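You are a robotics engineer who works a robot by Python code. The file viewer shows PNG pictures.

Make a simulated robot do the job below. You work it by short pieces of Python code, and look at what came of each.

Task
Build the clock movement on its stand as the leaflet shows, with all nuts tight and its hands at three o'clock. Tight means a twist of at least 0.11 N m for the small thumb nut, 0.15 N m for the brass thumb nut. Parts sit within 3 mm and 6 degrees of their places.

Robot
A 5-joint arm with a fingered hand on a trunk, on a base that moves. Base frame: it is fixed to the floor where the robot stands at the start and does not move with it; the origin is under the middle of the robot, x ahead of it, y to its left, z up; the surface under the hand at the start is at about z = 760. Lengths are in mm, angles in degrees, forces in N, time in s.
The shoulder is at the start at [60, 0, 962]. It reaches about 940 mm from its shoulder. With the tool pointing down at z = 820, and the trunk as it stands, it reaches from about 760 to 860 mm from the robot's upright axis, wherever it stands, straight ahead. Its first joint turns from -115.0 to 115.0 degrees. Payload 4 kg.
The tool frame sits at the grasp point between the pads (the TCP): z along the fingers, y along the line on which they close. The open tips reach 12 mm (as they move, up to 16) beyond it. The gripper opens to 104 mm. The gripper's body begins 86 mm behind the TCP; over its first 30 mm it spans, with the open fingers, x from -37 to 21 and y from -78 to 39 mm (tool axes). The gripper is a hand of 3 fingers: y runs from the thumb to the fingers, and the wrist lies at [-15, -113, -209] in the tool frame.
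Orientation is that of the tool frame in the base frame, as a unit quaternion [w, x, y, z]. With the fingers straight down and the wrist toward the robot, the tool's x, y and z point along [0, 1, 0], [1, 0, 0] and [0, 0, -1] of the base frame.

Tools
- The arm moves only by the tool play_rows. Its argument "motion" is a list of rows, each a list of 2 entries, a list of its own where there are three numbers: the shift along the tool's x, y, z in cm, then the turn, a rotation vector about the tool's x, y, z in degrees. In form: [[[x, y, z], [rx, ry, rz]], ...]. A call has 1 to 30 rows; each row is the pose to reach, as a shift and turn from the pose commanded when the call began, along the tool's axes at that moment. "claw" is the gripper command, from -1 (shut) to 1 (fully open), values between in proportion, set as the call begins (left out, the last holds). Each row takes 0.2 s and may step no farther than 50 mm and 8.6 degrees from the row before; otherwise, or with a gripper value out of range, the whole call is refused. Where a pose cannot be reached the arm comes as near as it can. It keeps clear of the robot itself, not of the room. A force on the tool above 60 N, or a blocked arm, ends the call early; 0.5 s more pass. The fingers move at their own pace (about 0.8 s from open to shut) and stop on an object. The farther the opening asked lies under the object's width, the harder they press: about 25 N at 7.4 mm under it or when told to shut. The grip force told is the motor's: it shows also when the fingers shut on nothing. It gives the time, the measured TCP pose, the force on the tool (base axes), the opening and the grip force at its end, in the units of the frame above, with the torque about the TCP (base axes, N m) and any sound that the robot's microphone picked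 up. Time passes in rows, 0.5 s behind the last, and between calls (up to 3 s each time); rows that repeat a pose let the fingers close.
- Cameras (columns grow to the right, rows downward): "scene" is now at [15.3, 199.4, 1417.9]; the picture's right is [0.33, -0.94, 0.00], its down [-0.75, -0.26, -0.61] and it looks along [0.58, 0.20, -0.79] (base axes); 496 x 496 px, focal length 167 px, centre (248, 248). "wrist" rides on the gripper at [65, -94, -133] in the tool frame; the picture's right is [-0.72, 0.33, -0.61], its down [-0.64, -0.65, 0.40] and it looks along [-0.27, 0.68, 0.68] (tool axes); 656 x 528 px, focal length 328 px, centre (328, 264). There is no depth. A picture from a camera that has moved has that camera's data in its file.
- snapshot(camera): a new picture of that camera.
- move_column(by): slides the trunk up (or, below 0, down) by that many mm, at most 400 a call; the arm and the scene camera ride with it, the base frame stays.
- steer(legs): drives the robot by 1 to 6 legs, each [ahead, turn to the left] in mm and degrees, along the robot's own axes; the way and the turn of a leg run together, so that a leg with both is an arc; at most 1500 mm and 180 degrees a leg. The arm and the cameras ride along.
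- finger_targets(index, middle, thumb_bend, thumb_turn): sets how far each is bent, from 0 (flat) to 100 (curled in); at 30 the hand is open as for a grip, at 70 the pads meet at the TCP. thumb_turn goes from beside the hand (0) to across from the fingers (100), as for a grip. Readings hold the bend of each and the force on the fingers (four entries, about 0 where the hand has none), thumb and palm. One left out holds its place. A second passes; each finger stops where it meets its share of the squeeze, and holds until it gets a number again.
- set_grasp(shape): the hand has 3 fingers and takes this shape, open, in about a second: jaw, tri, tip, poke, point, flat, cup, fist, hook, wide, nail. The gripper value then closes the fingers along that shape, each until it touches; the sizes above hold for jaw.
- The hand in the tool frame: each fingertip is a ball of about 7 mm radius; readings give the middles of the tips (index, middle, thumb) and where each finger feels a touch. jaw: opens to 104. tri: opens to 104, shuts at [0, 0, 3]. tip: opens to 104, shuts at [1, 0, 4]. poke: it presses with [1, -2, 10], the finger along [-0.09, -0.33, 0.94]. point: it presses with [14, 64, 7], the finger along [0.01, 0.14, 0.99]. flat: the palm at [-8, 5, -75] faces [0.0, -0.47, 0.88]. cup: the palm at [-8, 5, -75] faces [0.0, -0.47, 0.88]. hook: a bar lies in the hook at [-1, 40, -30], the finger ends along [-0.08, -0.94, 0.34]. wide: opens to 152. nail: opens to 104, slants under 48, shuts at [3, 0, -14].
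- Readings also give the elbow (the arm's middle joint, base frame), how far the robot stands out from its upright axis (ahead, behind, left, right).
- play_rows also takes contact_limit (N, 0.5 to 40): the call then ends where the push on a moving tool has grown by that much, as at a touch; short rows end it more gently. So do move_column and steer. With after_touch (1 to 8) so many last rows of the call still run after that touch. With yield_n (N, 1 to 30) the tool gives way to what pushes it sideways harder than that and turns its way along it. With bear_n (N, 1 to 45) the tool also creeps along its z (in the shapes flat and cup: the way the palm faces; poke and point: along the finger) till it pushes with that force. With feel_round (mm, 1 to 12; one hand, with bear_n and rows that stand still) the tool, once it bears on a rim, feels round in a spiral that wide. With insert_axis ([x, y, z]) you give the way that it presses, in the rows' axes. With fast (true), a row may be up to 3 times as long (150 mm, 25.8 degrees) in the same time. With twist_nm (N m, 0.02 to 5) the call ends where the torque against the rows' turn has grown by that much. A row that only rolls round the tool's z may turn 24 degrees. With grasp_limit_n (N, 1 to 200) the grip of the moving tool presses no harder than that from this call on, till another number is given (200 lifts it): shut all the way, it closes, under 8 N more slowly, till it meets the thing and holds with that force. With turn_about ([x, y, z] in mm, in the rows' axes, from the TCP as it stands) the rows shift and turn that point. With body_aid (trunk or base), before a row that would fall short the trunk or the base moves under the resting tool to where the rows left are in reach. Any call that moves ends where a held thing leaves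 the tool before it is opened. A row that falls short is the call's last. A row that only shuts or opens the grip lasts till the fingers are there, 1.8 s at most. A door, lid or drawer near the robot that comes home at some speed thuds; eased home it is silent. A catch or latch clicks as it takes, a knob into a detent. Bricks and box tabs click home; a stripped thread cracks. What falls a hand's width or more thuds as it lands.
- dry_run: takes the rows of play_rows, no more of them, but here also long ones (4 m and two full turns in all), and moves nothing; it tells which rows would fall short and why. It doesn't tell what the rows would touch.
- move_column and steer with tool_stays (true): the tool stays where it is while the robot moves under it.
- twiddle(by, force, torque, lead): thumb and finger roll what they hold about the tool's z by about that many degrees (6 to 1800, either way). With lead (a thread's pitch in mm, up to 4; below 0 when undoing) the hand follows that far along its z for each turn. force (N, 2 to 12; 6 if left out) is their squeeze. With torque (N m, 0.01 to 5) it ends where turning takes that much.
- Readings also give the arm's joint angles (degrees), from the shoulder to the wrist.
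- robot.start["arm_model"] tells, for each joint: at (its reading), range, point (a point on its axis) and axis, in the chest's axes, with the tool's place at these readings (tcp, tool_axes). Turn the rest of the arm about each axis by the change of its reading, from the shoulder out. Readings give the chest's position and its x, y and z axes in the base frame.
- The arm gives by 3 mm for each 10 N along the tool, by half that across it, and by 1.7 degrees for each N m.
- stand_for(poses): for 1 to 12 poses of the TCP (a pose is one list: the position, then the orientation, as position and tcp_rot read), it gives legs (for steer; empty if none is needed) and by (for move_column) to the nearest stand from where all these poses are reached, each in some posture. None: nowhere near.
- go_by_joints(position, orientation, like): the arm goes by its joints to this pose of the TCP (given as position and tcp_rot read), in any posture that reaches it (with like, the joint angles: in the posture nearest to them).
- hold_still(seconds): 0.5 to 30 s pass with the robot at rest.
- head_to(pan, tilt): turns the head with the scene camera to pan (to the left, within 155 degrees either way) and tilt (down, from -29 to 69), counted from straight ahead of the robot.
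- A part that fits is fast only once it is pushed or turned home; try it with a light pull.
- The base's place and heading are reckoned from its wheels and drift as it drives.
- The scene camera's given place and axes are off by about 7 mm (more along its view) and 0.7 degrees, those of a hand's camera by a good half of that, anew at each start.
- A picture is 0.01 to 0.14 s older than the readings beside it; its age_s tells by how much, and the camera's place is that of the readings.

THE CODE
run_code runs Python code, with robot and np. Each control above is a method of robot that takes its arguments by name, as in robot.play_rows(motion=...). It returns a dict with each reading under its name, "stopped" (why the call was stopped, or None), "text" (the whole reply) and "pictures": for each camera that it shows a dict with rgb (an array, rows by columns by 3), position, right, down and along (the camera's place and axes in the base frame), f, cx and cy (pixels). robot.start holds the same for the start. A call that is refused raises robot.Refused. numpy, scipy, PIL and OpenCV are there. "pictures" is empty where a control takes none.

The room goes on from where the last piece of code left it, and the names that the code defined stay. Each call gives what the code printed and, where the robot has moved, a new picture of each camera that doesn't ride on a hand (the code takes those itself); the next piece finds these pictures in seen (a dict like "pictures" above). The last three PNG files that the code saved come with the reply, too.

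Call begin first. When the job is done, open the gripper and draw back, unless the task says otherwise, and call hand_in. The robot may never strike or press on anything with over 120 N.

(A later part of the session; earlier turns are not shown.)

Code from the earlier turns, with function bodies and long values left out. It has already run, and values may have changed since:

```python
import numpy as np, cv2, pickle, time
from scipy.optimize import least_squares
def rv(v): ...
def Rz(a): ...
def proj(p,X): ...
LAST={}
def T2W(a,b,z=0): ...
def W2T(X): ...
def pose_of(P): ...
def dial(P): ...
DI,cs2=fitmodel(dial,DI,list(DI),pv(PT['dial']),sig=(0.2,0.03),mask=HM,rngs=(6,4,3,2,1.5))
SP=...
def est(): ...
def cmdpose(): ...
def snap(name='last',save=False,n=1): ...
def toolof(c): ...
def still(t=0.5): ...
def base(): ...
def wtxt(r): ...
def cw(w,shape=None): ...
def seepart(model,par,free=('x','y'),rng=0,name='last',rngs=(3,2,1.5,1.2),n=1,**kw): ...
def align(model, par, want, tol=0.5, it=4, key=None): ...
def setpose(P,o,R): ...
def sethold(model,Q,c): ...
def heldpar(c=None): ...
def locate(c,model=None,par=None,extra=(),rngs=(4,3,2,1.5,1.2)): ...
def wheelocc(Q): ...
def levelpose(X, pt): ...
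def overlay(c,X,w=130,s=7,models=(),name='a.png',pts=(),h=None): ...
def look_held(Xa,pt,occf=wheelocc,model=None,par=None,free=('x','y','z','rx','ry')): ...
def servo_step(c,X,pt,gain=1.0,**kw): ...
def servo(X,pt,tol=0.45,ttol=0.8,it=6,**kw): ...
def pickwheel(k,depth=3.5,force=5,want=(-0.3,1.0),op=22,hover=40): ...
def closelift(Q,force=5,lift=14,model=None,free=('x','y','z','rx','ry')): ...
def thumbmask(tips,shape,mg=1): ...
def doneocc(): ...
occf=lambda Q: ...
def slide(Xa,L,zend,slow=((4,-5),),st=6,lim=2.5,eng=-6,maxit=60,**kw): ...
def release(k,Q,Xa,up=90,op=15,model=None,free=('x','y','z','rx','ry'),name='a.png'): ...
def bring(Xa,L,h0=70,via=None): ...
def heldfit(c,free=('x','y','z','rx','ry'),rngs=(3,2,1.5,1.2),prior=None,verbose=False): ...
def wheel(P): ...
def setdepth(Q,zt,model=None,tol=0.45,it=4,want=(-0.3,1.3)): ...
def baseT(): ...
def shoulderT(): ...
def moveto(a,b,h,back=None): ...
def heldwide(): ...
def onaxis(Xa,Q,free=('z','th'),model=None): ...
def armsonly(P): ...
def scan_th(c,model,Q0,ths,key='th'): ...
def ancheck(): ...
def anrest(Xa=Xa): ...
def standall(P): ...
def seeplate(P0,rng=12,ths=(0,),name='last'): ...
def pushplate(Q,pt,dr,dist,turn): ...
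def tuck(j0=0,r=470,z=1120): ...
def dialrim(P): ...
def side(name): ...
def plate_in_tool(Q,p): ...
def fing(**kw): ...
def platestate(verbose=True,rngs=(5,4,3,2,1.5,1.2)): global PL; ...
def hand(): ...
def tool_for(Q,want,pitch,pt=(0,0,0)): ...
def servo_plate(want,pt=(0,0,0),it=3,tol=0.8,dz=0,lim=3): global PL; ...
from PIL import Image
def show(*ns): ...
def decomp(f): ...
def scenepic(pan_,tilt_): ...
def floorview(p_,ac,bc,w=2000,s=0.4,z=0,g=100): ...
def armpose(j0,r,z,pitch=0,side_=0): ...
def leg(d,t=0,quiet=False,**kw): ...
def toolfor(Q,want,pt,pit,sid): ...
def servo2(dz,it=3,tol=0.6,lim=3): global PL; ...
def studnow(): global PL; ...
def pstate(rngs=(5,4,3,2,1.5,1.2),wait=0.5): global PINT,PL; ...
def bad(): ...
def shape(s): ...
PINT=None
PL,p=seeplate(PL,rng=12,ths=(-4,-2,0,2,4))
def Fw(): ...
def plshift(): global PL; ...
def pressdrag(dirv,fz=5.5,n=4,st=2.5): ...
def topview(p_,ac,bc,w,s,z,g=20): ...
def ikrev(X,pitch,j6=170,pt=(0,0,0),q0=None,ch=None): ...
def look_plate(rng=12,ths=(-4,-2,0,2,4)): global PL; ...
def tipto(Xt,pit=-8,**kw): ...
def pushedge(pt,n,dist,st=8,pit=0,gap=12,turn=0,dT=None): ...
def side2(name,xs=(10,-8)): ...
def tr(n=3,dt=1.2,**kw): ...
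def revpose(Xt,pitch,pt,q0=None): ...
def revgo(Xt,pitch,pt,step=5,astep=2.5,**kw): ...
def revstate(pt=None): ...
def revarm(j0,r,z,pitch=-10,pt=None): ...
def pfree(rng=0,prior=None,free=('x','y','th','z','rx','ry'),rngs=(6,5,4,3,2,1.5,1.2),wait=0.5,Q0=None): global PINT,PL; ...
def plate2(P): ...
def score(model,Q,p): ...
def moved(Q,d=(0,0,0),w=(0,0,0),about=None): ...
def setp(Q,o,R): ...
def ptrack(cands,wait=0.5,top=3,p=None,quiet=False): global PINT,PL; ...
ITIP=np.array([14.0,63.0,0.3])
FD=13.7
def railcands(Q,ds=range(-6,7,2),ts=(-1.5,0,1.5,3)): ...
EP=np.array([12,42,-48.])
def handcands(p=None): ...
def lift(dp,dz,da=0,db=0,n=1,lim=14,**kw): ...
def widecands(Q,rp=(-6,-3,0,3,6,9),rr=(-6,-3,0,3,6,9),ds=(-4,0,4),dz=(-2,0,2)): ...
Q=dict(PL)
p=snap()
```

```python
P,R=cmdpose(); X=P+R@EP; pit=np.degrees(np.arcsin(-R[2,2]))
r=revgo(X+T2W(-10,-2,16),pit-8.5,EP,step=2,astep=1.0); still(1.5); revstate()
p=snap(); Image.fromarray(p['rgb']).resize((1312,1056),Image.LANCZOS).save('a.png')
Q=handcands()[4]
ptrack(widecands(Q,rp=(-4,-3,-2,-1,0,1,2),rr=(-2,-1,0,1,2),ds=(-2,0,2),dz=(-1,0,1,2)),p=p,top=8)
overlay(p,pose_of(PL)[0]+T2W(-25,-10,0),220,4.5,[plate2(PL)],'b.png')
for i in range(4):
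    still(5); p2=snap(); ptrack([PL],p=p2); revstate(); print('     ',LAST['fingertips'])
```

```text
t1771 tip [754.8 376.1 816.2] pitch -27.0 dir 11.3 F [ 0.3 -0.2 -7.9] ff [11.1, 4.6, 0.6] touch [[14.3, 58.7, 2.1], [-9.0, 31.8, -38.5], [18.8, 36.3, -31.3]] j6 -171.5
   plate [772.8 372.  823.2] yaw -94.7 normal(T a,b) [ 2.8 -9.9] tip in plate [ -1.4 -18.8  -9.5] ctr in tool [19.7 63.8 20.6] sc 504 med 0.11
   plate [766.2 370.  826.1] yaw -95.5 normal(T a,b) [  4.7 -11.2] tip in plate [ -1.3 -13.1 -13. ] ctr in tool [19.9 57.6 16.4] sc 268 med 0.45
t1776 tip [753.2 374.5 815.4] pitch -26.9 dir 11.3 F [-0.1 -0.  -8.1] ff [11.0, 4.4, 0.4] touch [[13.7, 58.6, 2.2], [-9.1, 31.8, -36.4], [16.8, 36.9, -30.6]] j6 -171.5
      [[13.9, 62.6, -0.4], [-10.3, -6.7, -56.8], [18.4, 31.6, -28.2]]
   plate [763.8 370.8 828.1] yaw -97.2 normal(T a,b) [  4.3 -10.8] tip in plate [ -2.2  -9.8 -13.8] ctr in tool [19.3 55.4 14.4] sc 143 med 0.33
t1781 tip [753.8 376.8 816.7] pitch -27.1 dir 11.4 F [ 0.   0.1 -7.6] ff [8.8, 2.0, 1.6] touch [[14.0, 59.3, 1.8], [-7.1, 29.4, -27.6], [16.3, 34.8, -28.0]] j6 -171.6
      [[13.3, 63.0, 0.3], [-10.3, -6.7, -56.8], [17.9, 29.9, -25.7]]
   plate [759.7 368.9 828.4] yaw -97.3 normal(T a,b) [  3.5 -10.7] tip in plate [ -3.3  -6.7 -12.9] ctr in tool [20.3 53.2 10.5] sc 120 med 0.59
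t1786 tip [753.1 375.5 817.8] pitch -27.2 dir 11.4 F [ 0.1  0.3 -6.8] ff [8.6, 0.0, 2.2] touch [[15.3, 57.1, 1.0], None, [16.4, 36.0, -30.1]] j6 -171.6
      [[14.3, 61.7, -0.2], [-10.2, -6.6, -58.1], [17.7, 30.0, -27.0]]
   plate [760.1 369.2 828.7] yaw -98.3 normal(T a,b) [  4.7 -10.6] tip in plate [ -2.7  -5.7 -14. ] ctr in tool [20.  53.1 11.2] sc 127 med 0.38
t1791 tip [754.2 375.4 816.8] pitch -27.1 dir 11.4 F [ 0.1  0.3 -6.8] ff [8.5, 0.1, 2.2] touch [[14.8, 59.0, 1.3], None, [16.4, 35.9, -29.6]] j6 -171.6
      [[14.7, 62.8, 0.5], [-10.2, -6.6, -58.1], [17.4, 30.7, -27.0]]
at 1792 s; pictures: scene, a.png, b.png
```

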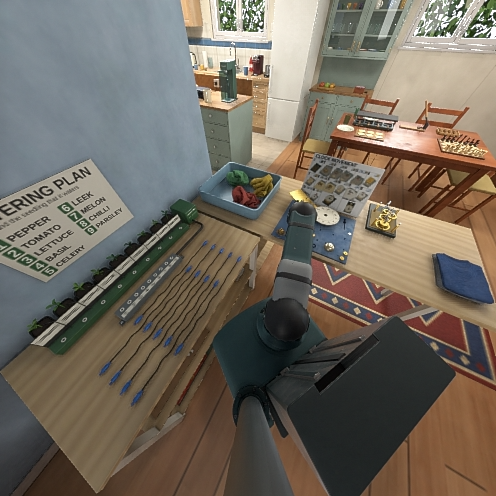

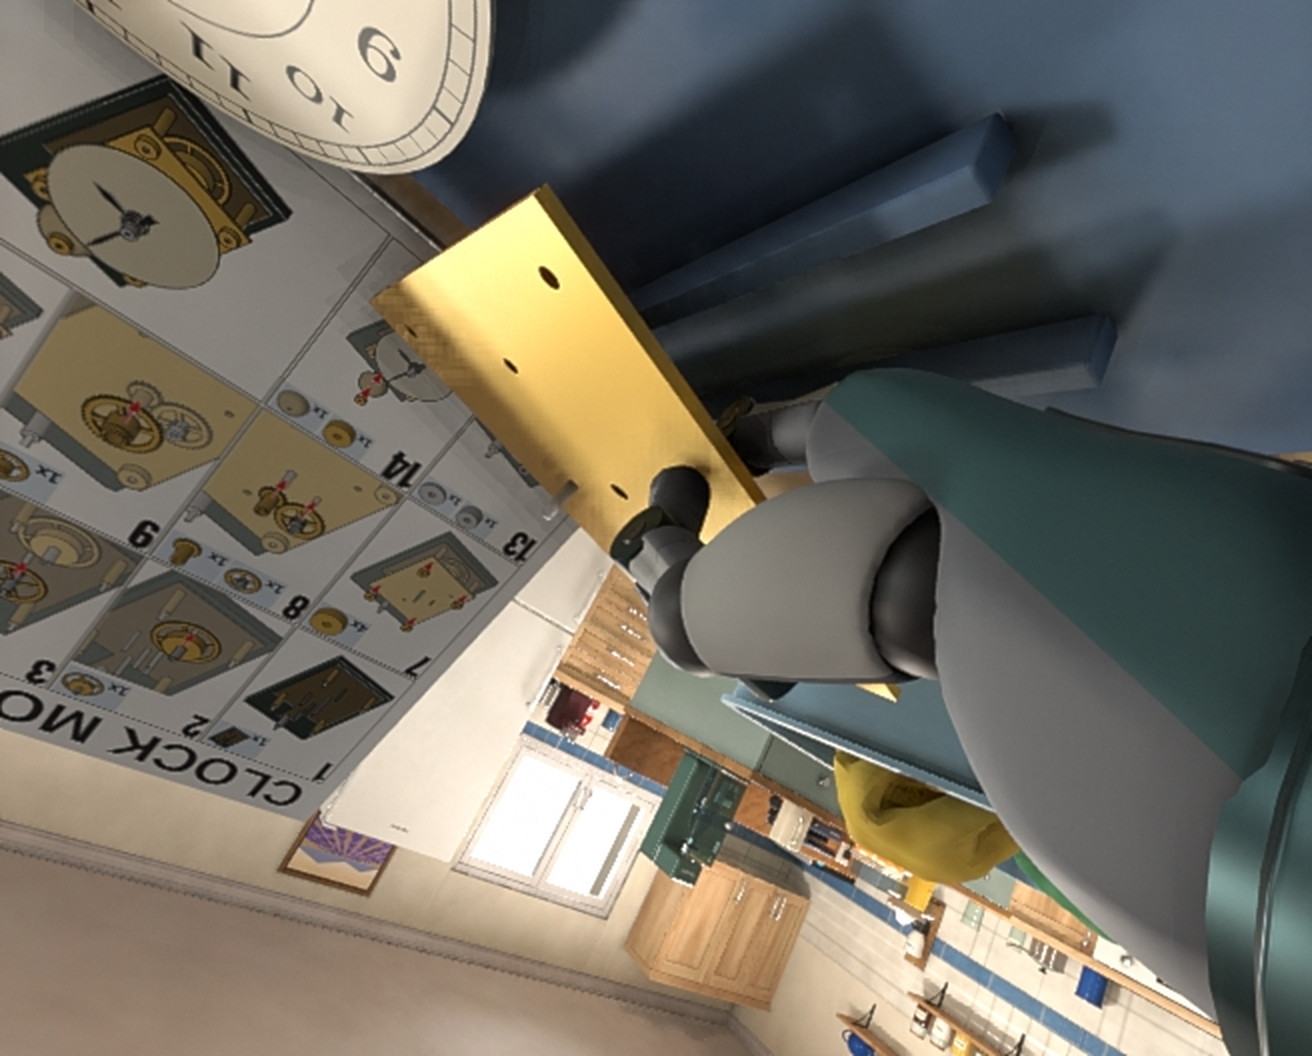

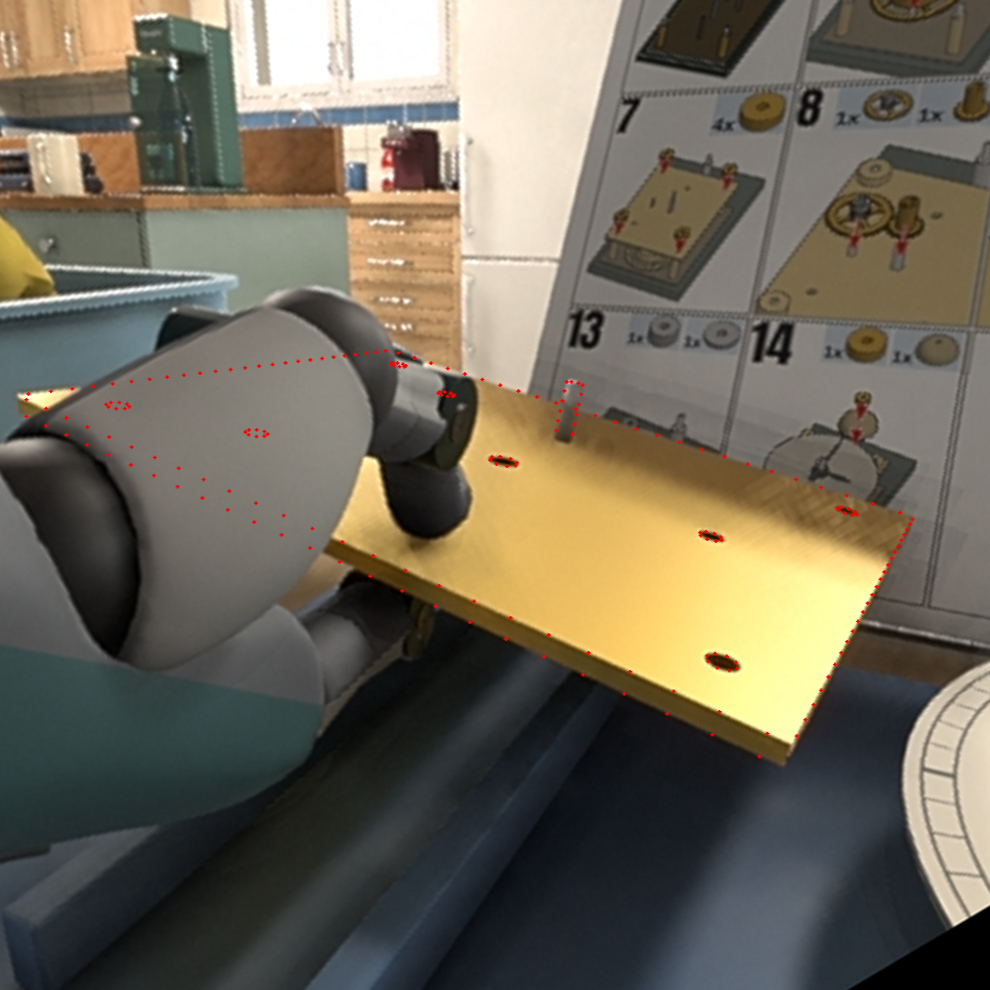

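```python
p=snap(n=2); Image.fromarray(p['rgb']).resize((1312,1056),Image.LANCZOS).save('a.png')
overlay(p,T2W(760,350,810),300,3.3,[],'b.png')
s_=robot.snapshot(camera='scene')['pictures']['scene']; Image.fromarray(s_['rgb'][140:270,240:380]).resize((980,910),Image.LANCZOS).save('c.png')
```

```text
at 1792 s; pictures: a.png, b.png, c.png
```

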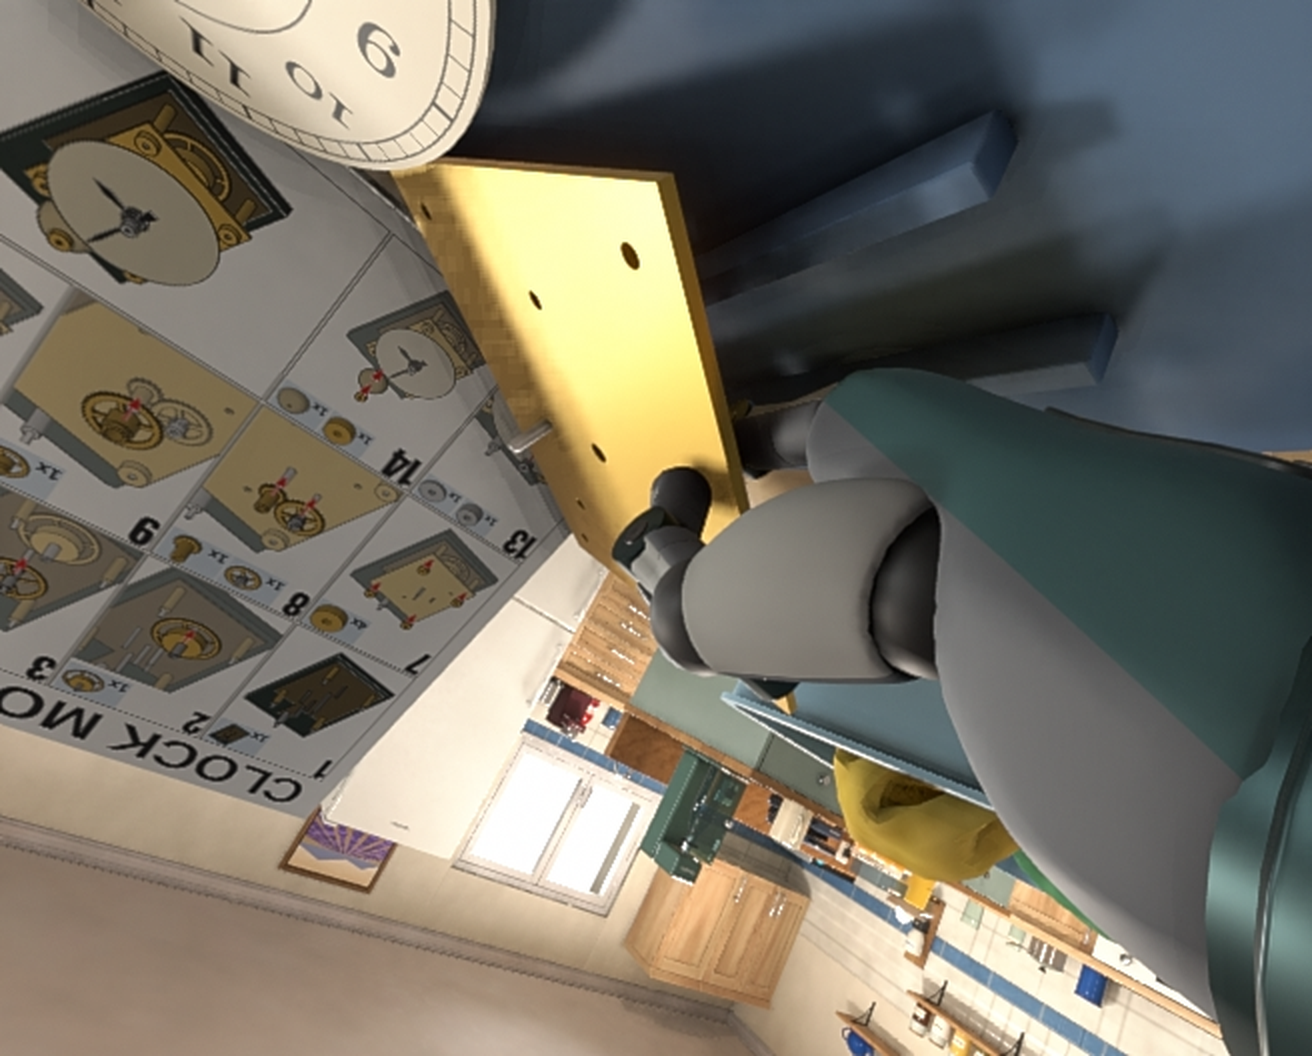

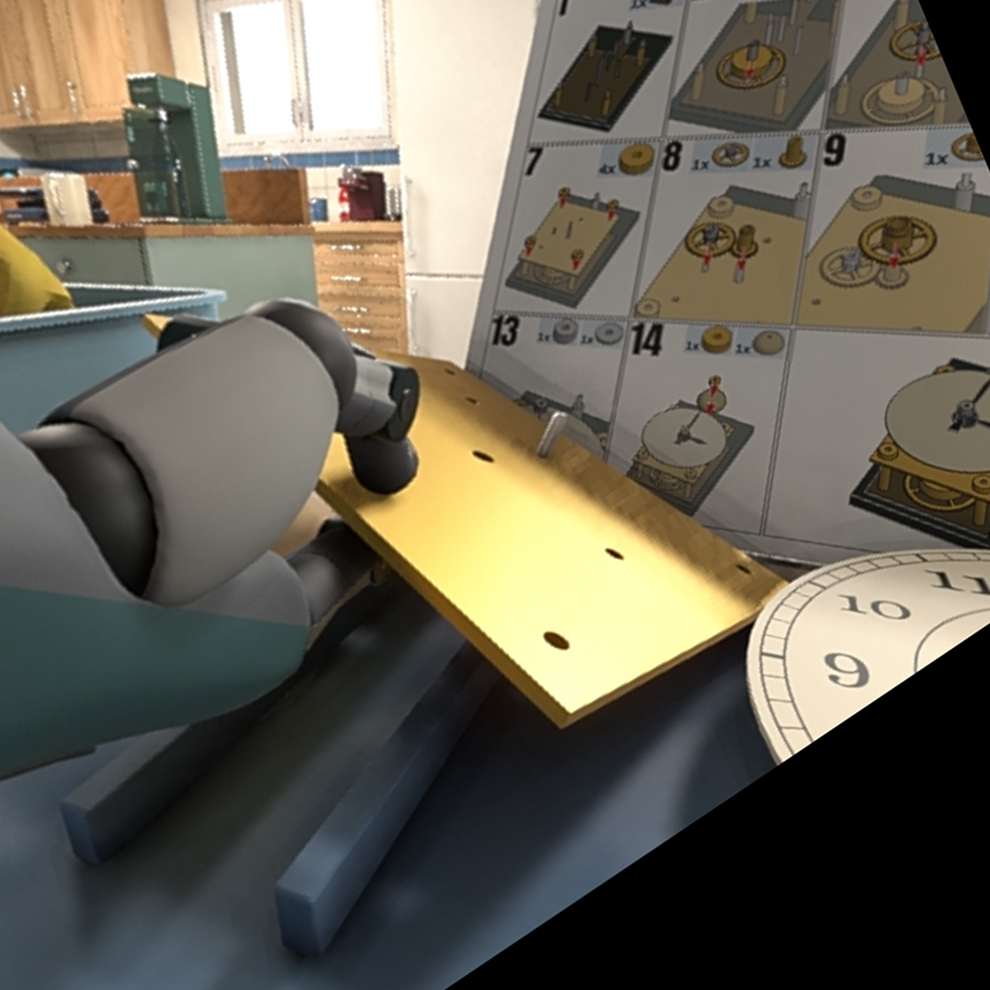

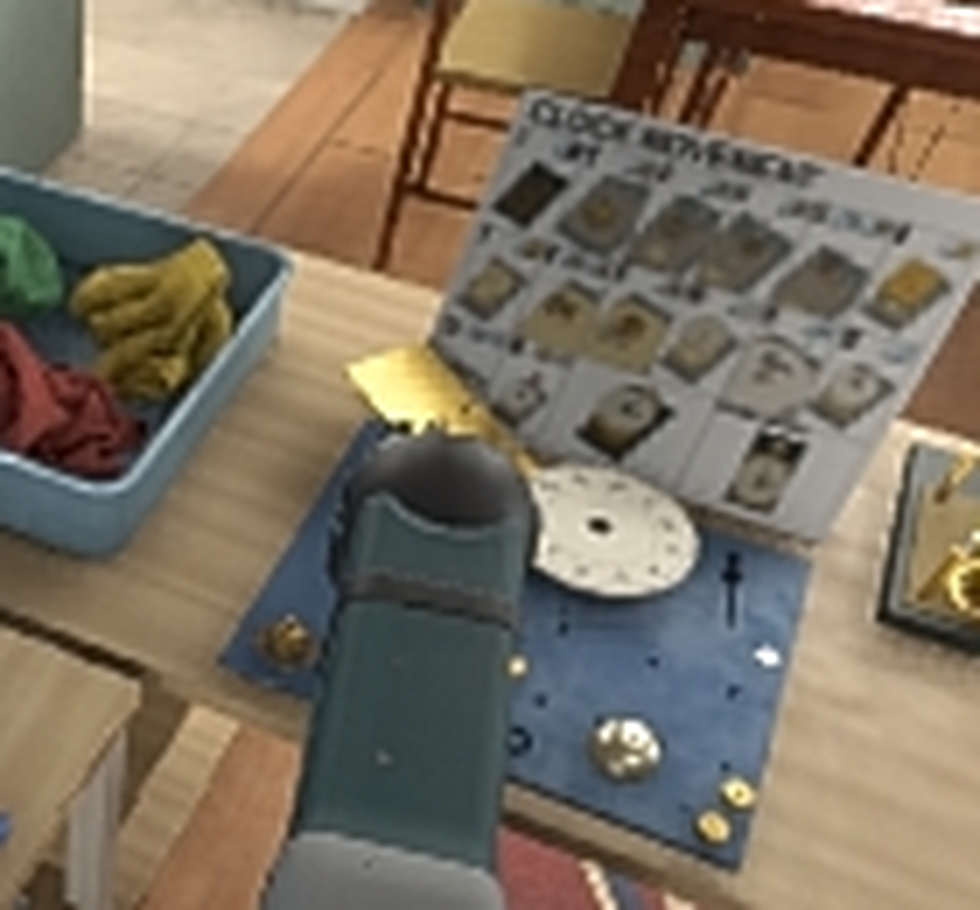

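```python
def pnp(p,pts,Q0):
    A=np.array([a for a,u in pts],float); U=np.array([u for a,u in pts],float)
    def f(x):
        Q=dict(Q0); Q.update(zip(('x','y','z','th','rx','ry'),x)); o,R=pose_of(Q); return (proj(p,o+A@R.T)-U).ravel()
    s=least_squares(f,[Q0[k] for k in ('x','y','z','th','rx','ry')]); Q=dict(Q0); Q.update(zip(('x','y','z','th','rx','ry'),s.x)); print('res',abs(s.fun).max()); return Q
h=lambda u,v:(u/2-0.25,v/2-0.25)
Q=pnp(p,[((75,-55,0),h(630,255)),((55,0,0),h(535,300)),((75,55,0),h(427,211)),((0,0,0),h(599,452)),((-45,40,0),h(581,506)),((-75,55,0),h(584,538)),((90.2,-70.2,0),h(660,181)),((0,33,16.4),h(512,448))],PL)
ptrack([Q],p=p)
def corners():
    o,R=pose_of(PL)
    print('corners',[W2T(o+R@[a,b,-4]).round(0).tolist() for a,b in ((90,-70),(90,70),(-90,70),(-90,-70))])
    n=R[:,2]
    print('underside over rails',[(a,b,round(float(o[2]-4/n[2]-(n[:2]@(T2W(a,b,0)-o)[:2])/n[2]),1)) for a in (720,789) for b in (336,394)])
corners(); print(PINT[1].round(3))
overlay(p,T2W(760,350,810),300,3.3,[plate2(PL),dial(DI)],'b.png')
```

```text
res 0.8130791723626771
   plate [774.3 359.7 816.6] yaw -110.8 normal(T a,b) [  6.4 -21. ] tip in plate [ -5.7 -23.7  -8.5] ctr in tool [33.7 67.7 17.2] sc 604 med 0.15
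corners [[676.0, 304.0, 802.0], [805.0, 260.0, 769.0], [872.0, 418.0, 824.0], [743.0, 462.0, 857.0]]
underside over rails [(720, 336, 809.5), (720, 394, 832.5), (789, 336, 801.1), (789, 394, 824.1)]
[[ 0.82  0.52  0.24]
 [-0.09  0.53 -0.84]
 [-0.57  0.67  0.48]]
at 1792 s; pictures: b.png
```

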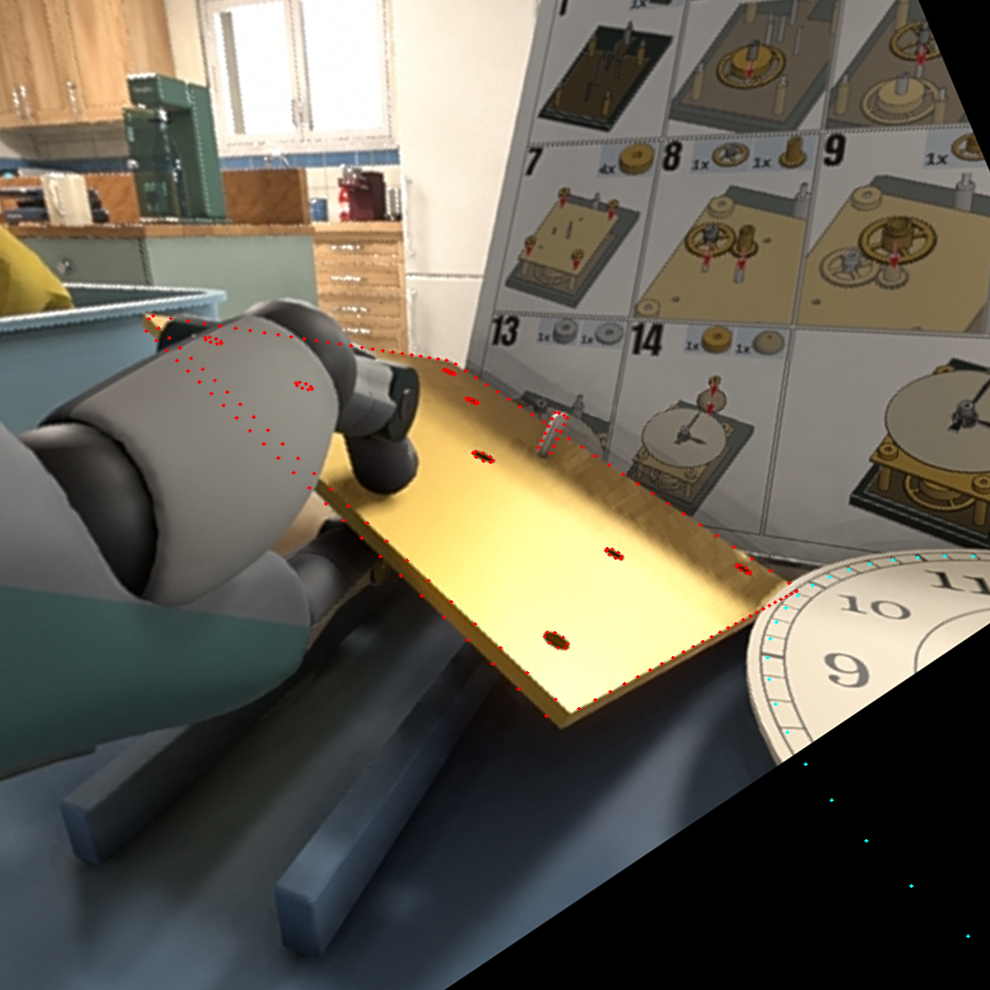

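```python
def ptrack2(wait=0.5,span=1.0):
    still(wait); p=snap(); P,Rt=toolof(p)
    Qh=dict(PL); setp(Qh,P+Rt@PINT[0],Rt@PINT[1]); c=P+Rt@ITIP+[0,0,9]
    rg=np.random.default_rng(1); pop=[(score(plate2,Q,p),Q) for Q in (Qh,PL)]
    for it,(sd,sr) in enumerate(((2.5,3),(2,2.2),(1.3,1.3),(0.8,0.7))):
        base_=[q for s,q in pop[:6]]
        for k in range(130):
            Q=moved(base_[k%len(base_)],d=rg.normal(0,sd*span,3)*[1,1,0.5],w=rg.normal(0,sr*span,3),about=c); pop.append((score(plate2,Q,p),Q))
        pop.sort(key=lambda x:-x[0])
    ptrack([q for s,q in pop[:4]],p=p,top=4); return p
def tipmove(a,b,z,pit,step=2,**kw):
    r=revgo(T2W(a,b,z),pit,ITIP,step=step,astep=1.0,**kw); p=ptrack2(); revstate(); corners(); return p
P,R=cmdpose(); print(W2T(P+R@ITIP))
p=tipmove(745,377,815,-26)
p=tipmove(737,379,811,-24.5)
p=tipmove(731,380,805,-22.5)
overlay(p,T2W(750,350,800),300,3.3,[plate2(PL),dial(DI)],'b.png')
```

```text
[754.11 375.8  817.97]
   plate [765.8 360.6 813.8] yaw -110.9 normal(T a,b) [  7.5 -19.3] tip in plate [ -6.3 -24.2  -8.8] ctr in tool [33.9 66.7 17.1] sc 583 med 0.17
t1794 tip [745.4 377.  814. ] pitch -25.7 dir 11.6 F [-0.2  0.7 -6.5] ff [8.7, 0.0, 2.2] touch [[14.7, 59.0, 2.9], None, [15.5, 35.5, -30.5]] j6 -171.5
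corners [[667.0, 304.0, 803.0], [795.0, 260.0, 769.0], [863.0, 420.0, 817.0], [735.0, 464.0, 851.0]]
underside over rails [(720, 336, 807.0), (720, 394, 828.0), (789, 336, 797.4), (789, 394, 818.3)]
   plate [757.5 363.  811. ] yaw -110.4 normal(T a,b) [  7.5 -17.7] tip in plate [ -7.7 -23.9  -9.2] ctr in tool [33.7 66.3 17.7] sc 617 med 0.15
t1796 tip [737.3 380.6 810.4] pitch -24.4 dir 11.9 F [ 0.1 -0.3 -6.9] ff [8.9, 0.1, 2.3] touch [[14.4, 58.9, 2.5], None, [16.5, 36.3, -30.5]] j6 -171.5
corners [[659.0, 305.0, 802.0], [788.0, 261.0, 769.0], [855.0, 423.0, 813.0], [726.0, 467.0, 845.0]]
underside over rails [(720, 336, 803.1), (720, 394, 822.1), (789, 336, 793.6), (789, 394, 812.6)]
   plate [753.3 364.3 803.8] yaw -110.1 normal(T a,b) [ 10.  -13.4] tip in plate [ -7.  -24.3  -9.6] ctr in tool [33.8 65.9 18.8] sc 600 med 0.13
t1798 tip [732.3 380.3 802.6] pitch -22.2 dir 12.0 F [ 0.3  0.2 -6.6] ff [8.7, 0.1, 2.3] touch [[13.3, 59.3, 1.7], None, [16.7, 35.7, -29.9]] j6 -171.5
corners [[656.0, 305.0, 803.0], [784.0, 260.0, 768.0], [849.0, 426.0, 797.0], [721.0, 470.0, 831.0]]
underside over rails [(720, 336, 798.7), (720, 394, 812.9), (789, 336, 786.1), (789, 394, 800.4)]
at 1798 s; pictures: scene, b.png
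```

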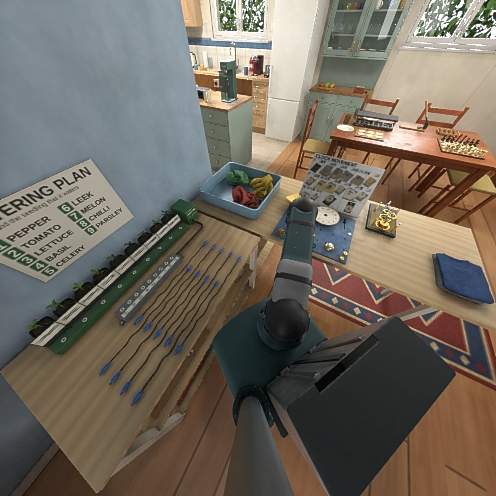

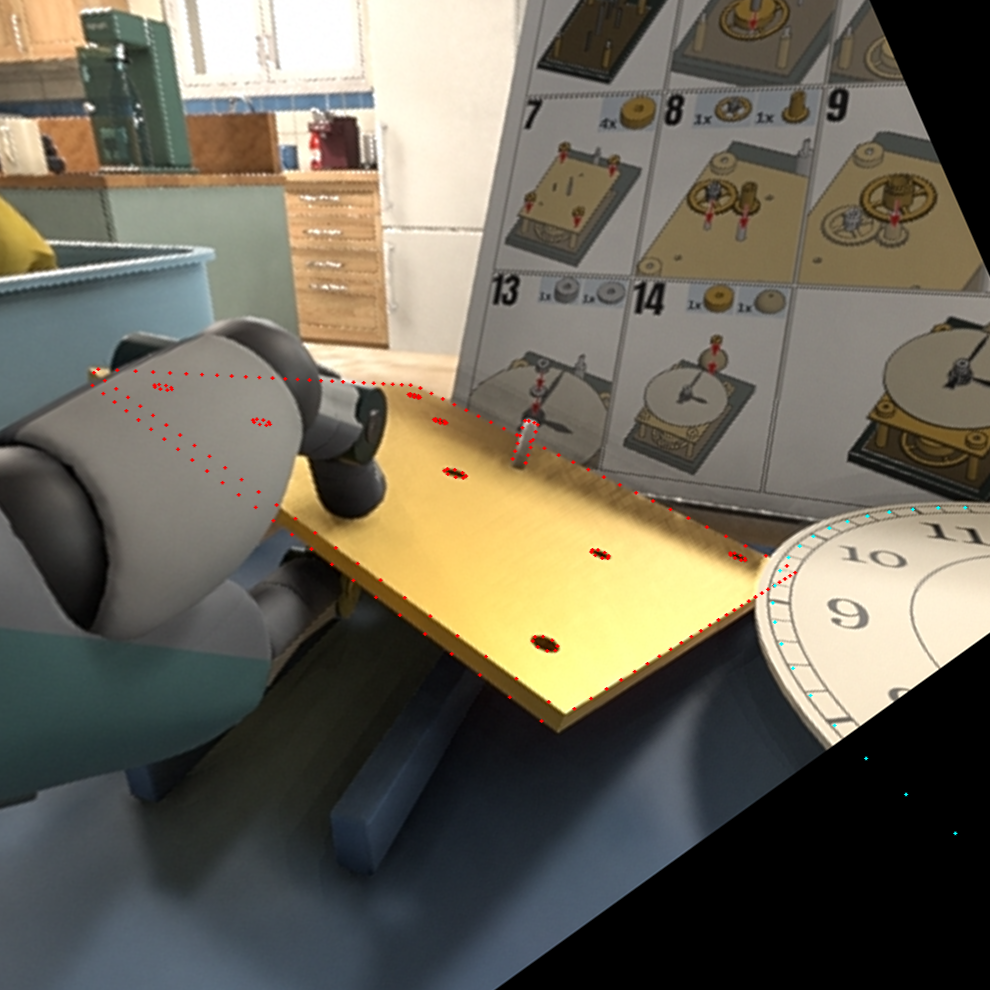

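```python
for a,b,z,pit in ((729,379,799,-20),(728,378,794,-17.5),(728,377,789,-14.5),(728,376,784,-11),(728,375,779.5,-8)):
    p=tipmove(a,b,z,pit)
overlay(p,T2W(750,350,790),300,3.3,[plate2(PL),dial(DI)],'b.png')
```

```text
plate [750.5 363.1 800.1] yaw -109.2 normal(T a,b) [  9.5 -11.3] tip in plate [ -6.6 -24.1  -9.6] ctr in tool [33.3 63.7 19.6] sc 591 med 0.13
t1800 tip [728.9 378.5 797.7] pitch -19.9 dir 11.9 F [ 0.1 -0.2 -6.9] ff [8.3, 0.0, 2.0] touch [[14.1, 58.2, 2.8], None, [17.6, 37.2, -30.5]] j6 -171.5
corners [[654.0, 302.0, 800.0], [784.0, 258.0, 769.0], [845.0, 426.0, 792.0], [716.0, 469.0, 824.0]]
underside over rails [(720, 336, 795.6), (720, 394, 807.5), (789, 336, 783.8), (789, 394, 795.6)]
   plate [749.5 362.1 797.8] yaw -109.0 normal(T a,b) [  7.1 -10.8] tip in plate [ -6.3 -25.9  -9.5] ctr in tool [33.4 61.4 20.9] sc 632 med 0.12
t1802 tip [726.9 378.2 795.1] pitch -17.6 dir 12.0 F [ 0.3  0.4 -5.8] ff [5.2, 0.0, 0.1] touch [[14.1, 57.1, 1.6], None, None] j6 -171.6
corners [[653.0, 301.0, 794.0], [784.0, 257.0, 769.0], [845.0, 425.0, 794.0], [714.0, 468.0, 819.0]]
underside over rails [(720, 336, 792.4), (720, 394, 803.6), (789, 336, 783.7), (789, 394, 794.9)]
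   plate [751.5 361.2 792.6] yaw -108.5 normal(T a,b) [ 7.1 -2.1] tip in plate [ -6.8 -26.1  -9.6] ctr in tool [32.5 59.8 21.8] sc 595 med 0.15
t1803 tip [728.3 375.7 787.2] pitch -14.7 dir 11.7 F [-0.2  0.1 -5.1] ff [5.0, 0.1, 0.1] touch [[13.0, 58.6, 2.1], None, None] j6 -171.5
corners [[656.0, 298.0, 798.0], [788.0, 254.0, 780.0], [845.0, 425.0, 779.0], [714.0, 469.0, 797.0]]
underside over rails [(720, 336, 791.6), (720, 394, 793.7), (789, 336, 783.0), (789, 394, 785.1)]
   plate [752.8 360.9 791.1] yaw -108.2 normal(T a,b) [6.7 0. ] tip in plate [ -6.8 -26.2  -9.2] ctr in tool [31.7 56.3 23. ] sc 666 med 0.11
t1805 tip [729.7 375.8 785.6] pitch -11.4 dir 11.7 F [-0.5  0.  -3.7] ff [3.8, 0.0, 0.1] touch [[11.9, 39.9, -46.5], None, None] j6 -171.7
corners [[658.0, 297.0, 798.0], [790.0, 254.0, 783.0], [846.0, 424.0, 776.0], [714.0, 468.0, 792.0]]
underside over rails [(720, 336, 791.0), (720, 394, 791.0), (789, 336, 782.8), (789, 394, 782.8)]
   plate [751.9 361.1 790.7] yaw -107.9 normal(T a,b) [ 5.6 -0. ] tip in plate [ -6.8 -27.7 -14.6] ctr in tool [30.8 51.9 24.2] sc 692 med 0.10
t1807 tip [726.7 376.1 779.2] pitch -8.2 dir 11.6 F [-0.6  0.2 -2.7] ff [2.9, 0.1, 0.1] touch [[12.8, 40.8, -45.7], None, None] j6 -171.3
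corners [[658.0, 297.0, 796.0], [790.0, 254.0, 783.0], [846.0, 425.0, 777.0], [713.0, 468.0, 791.0]]
underside over rails [(720, 336, 789.8), (720, 394, 789.8), (789, 336, 782.9), (789, 394, 783.0)]
at 1807 s; pictures: scene, b.png
```

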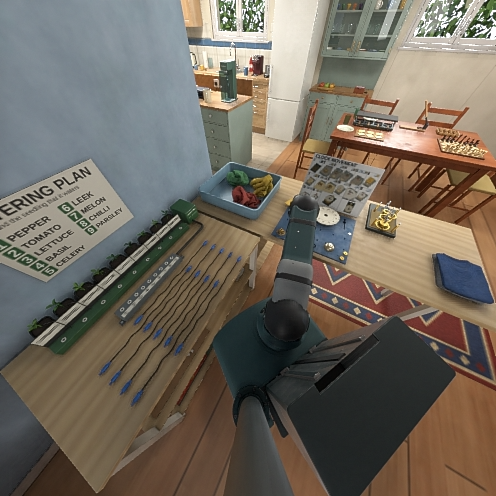

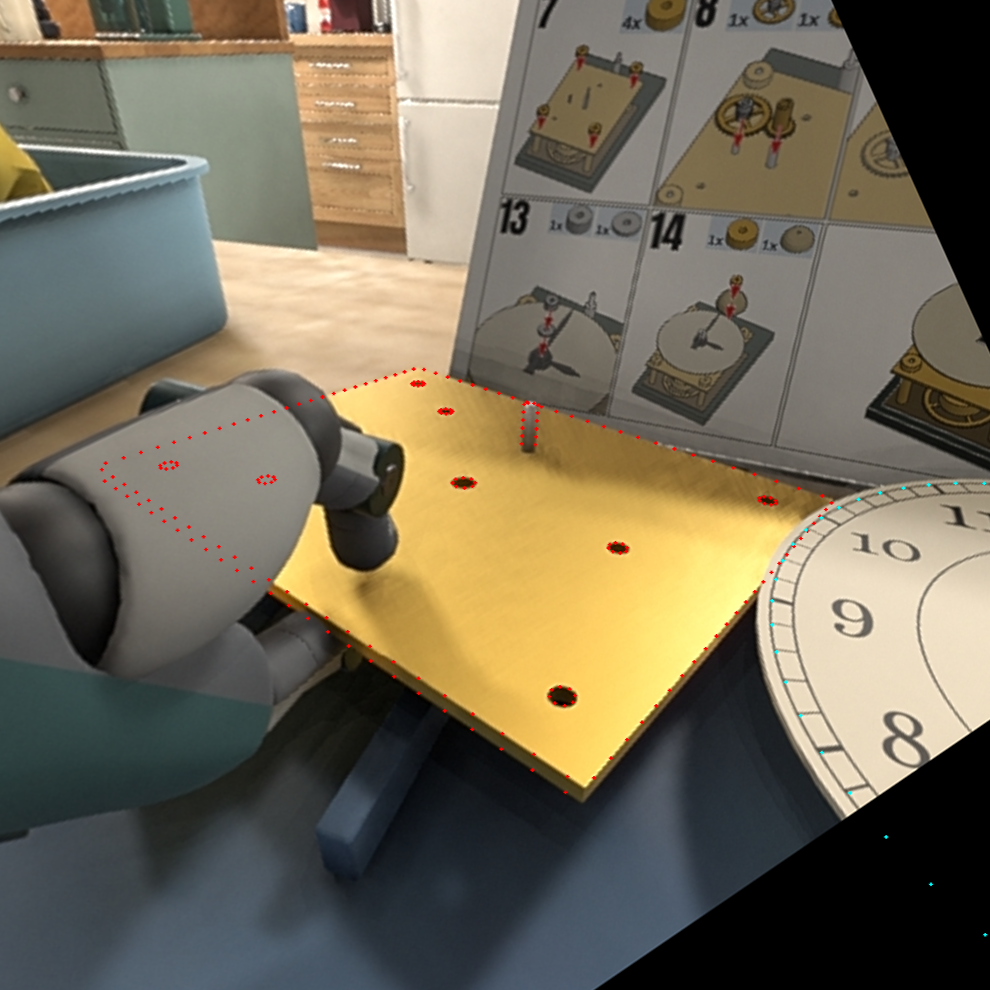

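```python
p=tipmove(727,376,787,-11)
p=tipmove(724,367,787,-11)
p=tipmove(722,359,787,-11)
p=tipmove(722,360,780,-7.5)
p=tipmove(700,361,778,-7,step=3)
p=tipmove(668,362,777,-7,step=3)
r=revgo(T2W(650,362,790),-7,ITIP,step=4); r=revgo(T2W(660,362,850),-2,ITIP,step=10)
p=ptrack2(); corners()
overlay(p,T2W(750,350,790),300,3.3,[plate2(PL),dial(DI)],'b.png')
```

```text
plate [753.1 360.4 792.5] yaw -107.7 normal(T a,b) [ 8.2 -0. ] tip in plate [ -6.6 -28.7 -10.1] ctr in tool [32.  59.  24.3] sc 653 med 0.11
t1808 tip [726.6 375.7 786.8] pitch -11.2 dir 11.7 F [-0.  -0.4 -2.8] ff [3.2, 0.0, 0.0] touch [[13.2, 41.0, -43.9], None, None] j6 -171.7
corners [[659.0, 296.0, 802.0], [791.0, 253.0, 783.0], [846.0, 425.0, 775.0], [714.0, 468.0, 794.0]]
underside over rails [(720, 336, 793.2), (720, 394, 793.3), (789, 336, 783.3), (789, 394, 783.4)]
   plate [752.4 357.3 791.7] yaw -104.0 normal(T a,b) [ 7.1 -0. ] tip in plate [ -3.8 -29.6 -10.1] ctr in tool [27.9 60.2 27.5] sc 657 med 0.09
t1810 tip [723.5 368.3 785.7] pitch -11.3 dir 11.2 F [-0.1  0.3 -3.8] ff [4.0, 0.0, 0.1] touch [[12.6, 58.0, 1.3], None, None] j6 -171.5
corners [[663.0, 287.0, 799.0], [797.0, 253.0, 782.0], [841.0, 427.0, 777.0], [706.0, 462.0, 793.0]]
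underside over rails [(720, 336, 791.6), (720, 394, 791.7), (789, 336, 783.1), (789, 394, 783.1)]
   plate [753.1 353.3 792.3] yaw -99.4 normal(T a,b) [ 7.5 -0.1] tip in plate [ -1.7 -30.5  -9.6] ctr in tool [23.9 62.2 30. ] sc 641 med 0.09
t1812 tip [722.4 360.2 787.6] pitch -11.4 dir 10.7 F [ 0.3  1.  -4. ] ff [3.7, 0.0, 0.0] touch [[12.5, 57.9, 1.1], None, None] j6 -171.4
corners [[669.0, 276.0, 799.0], [806.0, 253.0, 781.0], [836.0, 431.0, 778.0], [699.0, 454.0, 796.0]]
underside over rails [(720, 336, 792.7), (720, 394, 792.8), (789, 336, 783.5), (789, 394, 783.6)]
   plate [752.5 353.1 790.2] yaw -99.4 normal(T a,b) [ 5.3 -0.1] tip in plate [ -1.3 -30.6 -12.4] ctr in tool [22.9 55.7 30.7] sc 683 med 0.10
t1814 tip [721.3 359.6 781.3] pitch -8.0 dir 10.7 F [-1.1 -0.3 -2.6] ff [3.1, 0.0, 0.0] touch [[13.0, 45.4, -40.1], None, None] j6 -171.6
corners [[668.0, 276.0, 794.0], [806.0, 253.0, 781.0], [836.0, 430.0, 779.0], [698.0, 453.0, 791.0]]
underside over rails [(720, 336, 789.2), (720, 394, 789.3), (789, 336, 782.8), (789, 394, 782.8)]
   plate [752.6 353.  787.2] yaw -99.5 normal(T a,b) [0.9 0. ] tip in plate [  0.5 -52.  -12. ] ctr in tool [28.3 57.  51. ] sc 692 med 0.09
t1817 tip [700.9 360.8 776.5] pitch -7.3 dir 11.1 F [ 0.7 -0.1 -2.9] ff [2.7, 0.0, 0.1] touch [[13.1, 52.6, -19.1], None, None] j6 -171.7
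corners [[669.0, 276.0, 784.0], [807.0, 253.0, 782.0], [837.0, 430.0, 782.0], [699.0, 453.0, 784.0]]
underside over rails [(720, 336, 783.7), (720, 394, 783.6), (789, 336, 782.6), (789, 394, 782.6)]
   plate [751.2 353.1 786.7] yaw -99.0 normal(T a,b) [ 0.1 -0. ] tip in plate [  4.  -84.9 -10.1] ctr in tool [34.5 60.1 82.6] sc 776 med 0.10
t1820 tip [667.1 362.4 777.7] pitch -7.4 dir 11.6 F [-0.1  0.6 -0.4] ff [0.0, 0.0, 0.0] touch None j6 -171.4
corners [[668.0, 275.0, 783.0], [806.0, 253.0, 783.0], [834.0, 431.0, 783.0], [696.0, 453.0, 783.0]]
underside over rails [(720, 336, 782.8), (720, 394, 782.8), (789, 336, 782.7), (789, 394, 782.7)]
   plate [751.1 353.3 787.4] yaw -99.0 normal(T a,b) [0.1 0. ] tip in plate [  4.9 -93.7  63.6] ctr in tool [ 44.8 126.   88. ] sc 750 med 0.10
corners [[668.0, 276.0, 784.0], [806.0, 253.0, 783.0], [834.0, 431.0, 783.0], [696.0, 453.0, 783.0]]
underside over rails [(720, 336, 783.5), (720, 394, 783.5), (789, 336, 783.4), (789, 394, 783.3)]
at 1823 s; pictures: scene, b.png
```

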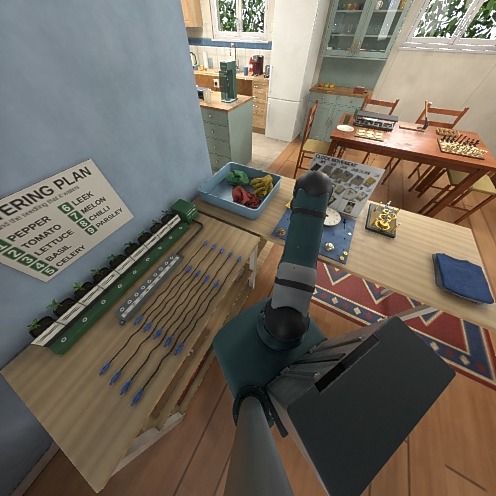

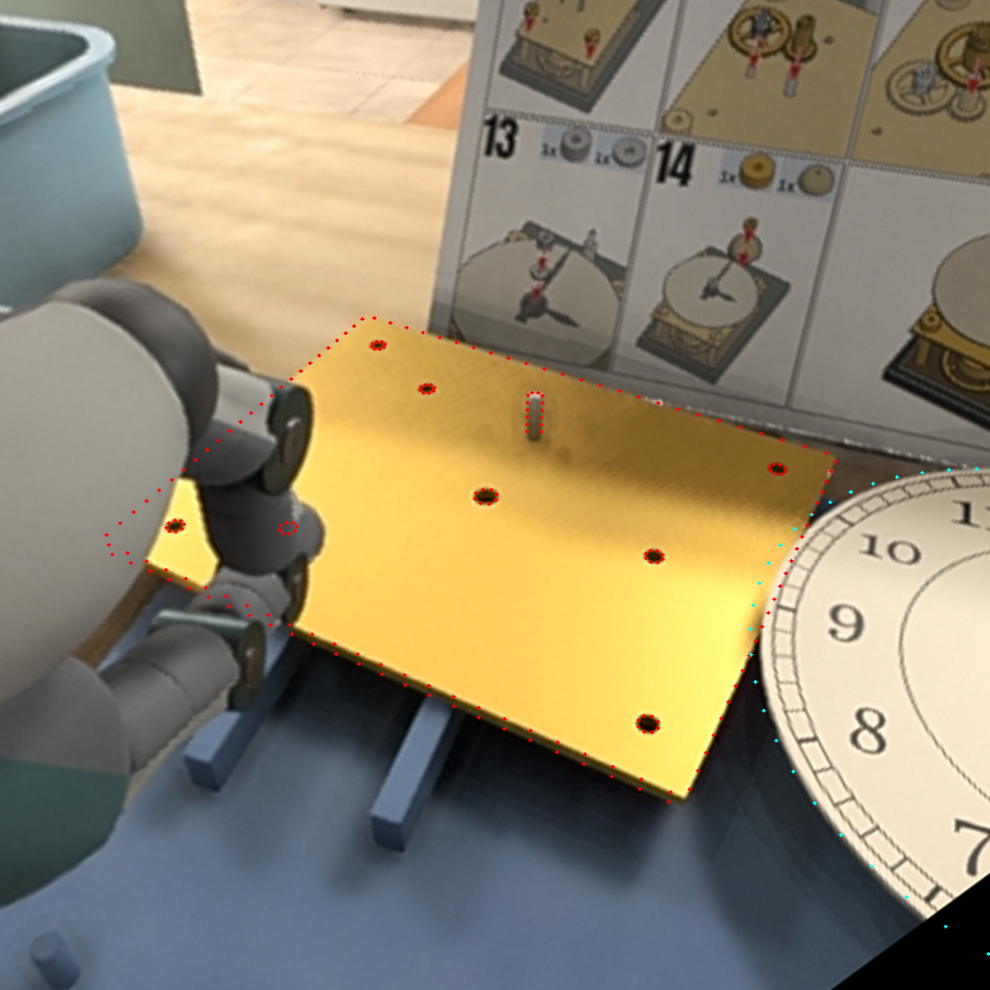

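```python
o,R=pose_of(PL); S=W2T(o+R@[0,33,0]); print(S)
revgo(T2W(S[0]+12,S[1]-13,835),-1,ITIP,step=12)
r=revgo(T2W(S[0]+12,S[1]-13,798.5),-1,ITIP,step=4,contact_limit=2); revstate()
for db in (-5,3,11,19,26):
    r=revgo(T2W(S[0]+12,S[1]+db,798.5),-1,ITIP,step=2,contact_limit=7); p=ptrack2(); revstate()
    if r['stopped'] or W2T(pose_of(PL)[0])[1]>375: break
P,R=cmdpose(); X=P+R@ITIP
revgo(X+T2W(0,-5,0),-1,ITIP,step=3); revgo(X+T2W(0,-5,30),-1,ITIP,step=8); revgo(T2W(670,365,850),-2,ITIP,step=12)
p=ptrack2(); corners()
overlay(p,T2W(750,350,790),300,3.3,[plate2(PL),dial(DI)],'b.png')
```

```text
[783.71 348.05 787.37]
t1829 tip [794.1 334.7 800.1] pitch -1.2 dir 8.0 F [ 0.4 -0.5 -0.3] ff [0.1, 0.0, 0.0] touch None j6 -171.6
   plate [751.9 352.6 787.9] yaw -99.0 normal(T a,b) [ 0.6 -0.4] tip in plate [ 4.6 44.8 13.7] ctr in tool [  0.   75.1 -42.9] sc 487 med 0.11
t1830 tip [796.  340.2 801.6] pitch -1.2 dir 8.4 F [-0.2 -2.   0.2] ff [2.1, 0.0, 0.0] touch [[9.0, 61.5, -12.2], None, None] j6 -171.5
   plate [751.4 358.4 787.5] yaw -94.6 normal(T a,b) [ 0.4 -0.2] tip in plate [ 6.5 45.1 12.8] ctr in tool [  1.2  75.7 -43.5] sc 515 med 0.24
t1832 tip [796.  348.2 800.4] pitch -1.2 dir 9.0 F [ 0.2 -1.2  0.1] ff [1.5, 0.0, 0.1] touch [[7.3, 62.4, -11.2], None, None] j6 -171.8
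   plate [751.3 363.3 785.7] yaw -90.7 normal(T a,b) [-0.6 -0.1] tip in plate [ 6.5 44.6 12.9] ctr in tool [  3.5  76.1 -43.3] sc 504 med 0.20
t1834 tip [795.5 356.1 800. ] pitch -1.0 dir 9.5 F [ 0.  -2.2  1. ] ff [2.1, 0.0, 0.0] touch [[7.6, 60.4, -12.3], None, None] j6 -172.0
   plate [750.8 369.  785.7] yaw -85.5 normal(T a,b) [-0.4 -0.3] tip in plate [ 8.1 42.6 13.5] ctr in tool [  6.   76.3 -43.6] sc 516 med 0.14
t1836 tip [794.2 364.  800.3] pitch -1.6 dir 9.9 F [ 0.8 -1.5 -0.2] ff [1.4, 0.1, 0.0] touch [[8.4, 61.6, -11.8], None, None] j6 -171.7
   plate [751.9 375.  787.1] yaw -81.1 normal(T a,b) [ 0.3 -0.1] tip in plate [ 7.7 43.1 13.3] ctr in tool [  7.7  74.7 -43.9] sc 522 med 0.10
t1838 tip [796.1 373.7 801.2] pitch -1.6 dir 10.4 F [ 0.4 -1.6  0.1] ff [1.5, 0.0, 0.0] touch [[7.7, 61.9, -11.8], None, None] j6 -171.7
   plate [751.9 375.  786.2] yaw -81.0 normal(T a,b) [-0.1 -0.1] tip in plate [ -4.2 -83.4  62.7] ctr in tool [ 25.4 127.3  81. ] sc 701 med 0.07
corners [[697.0, 275.0, 782.0], [835.0, 297.0, 782.0], [807.0, 475.0, 782.0], [669.0, 453.0, 782.0]]
underside over rails [(720, 336, 782.1), (720, 394, 782.2), (789, 336, 782.2), (789, 394, 782.3)]
at 1843 s; pictures: scene, b.png
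```

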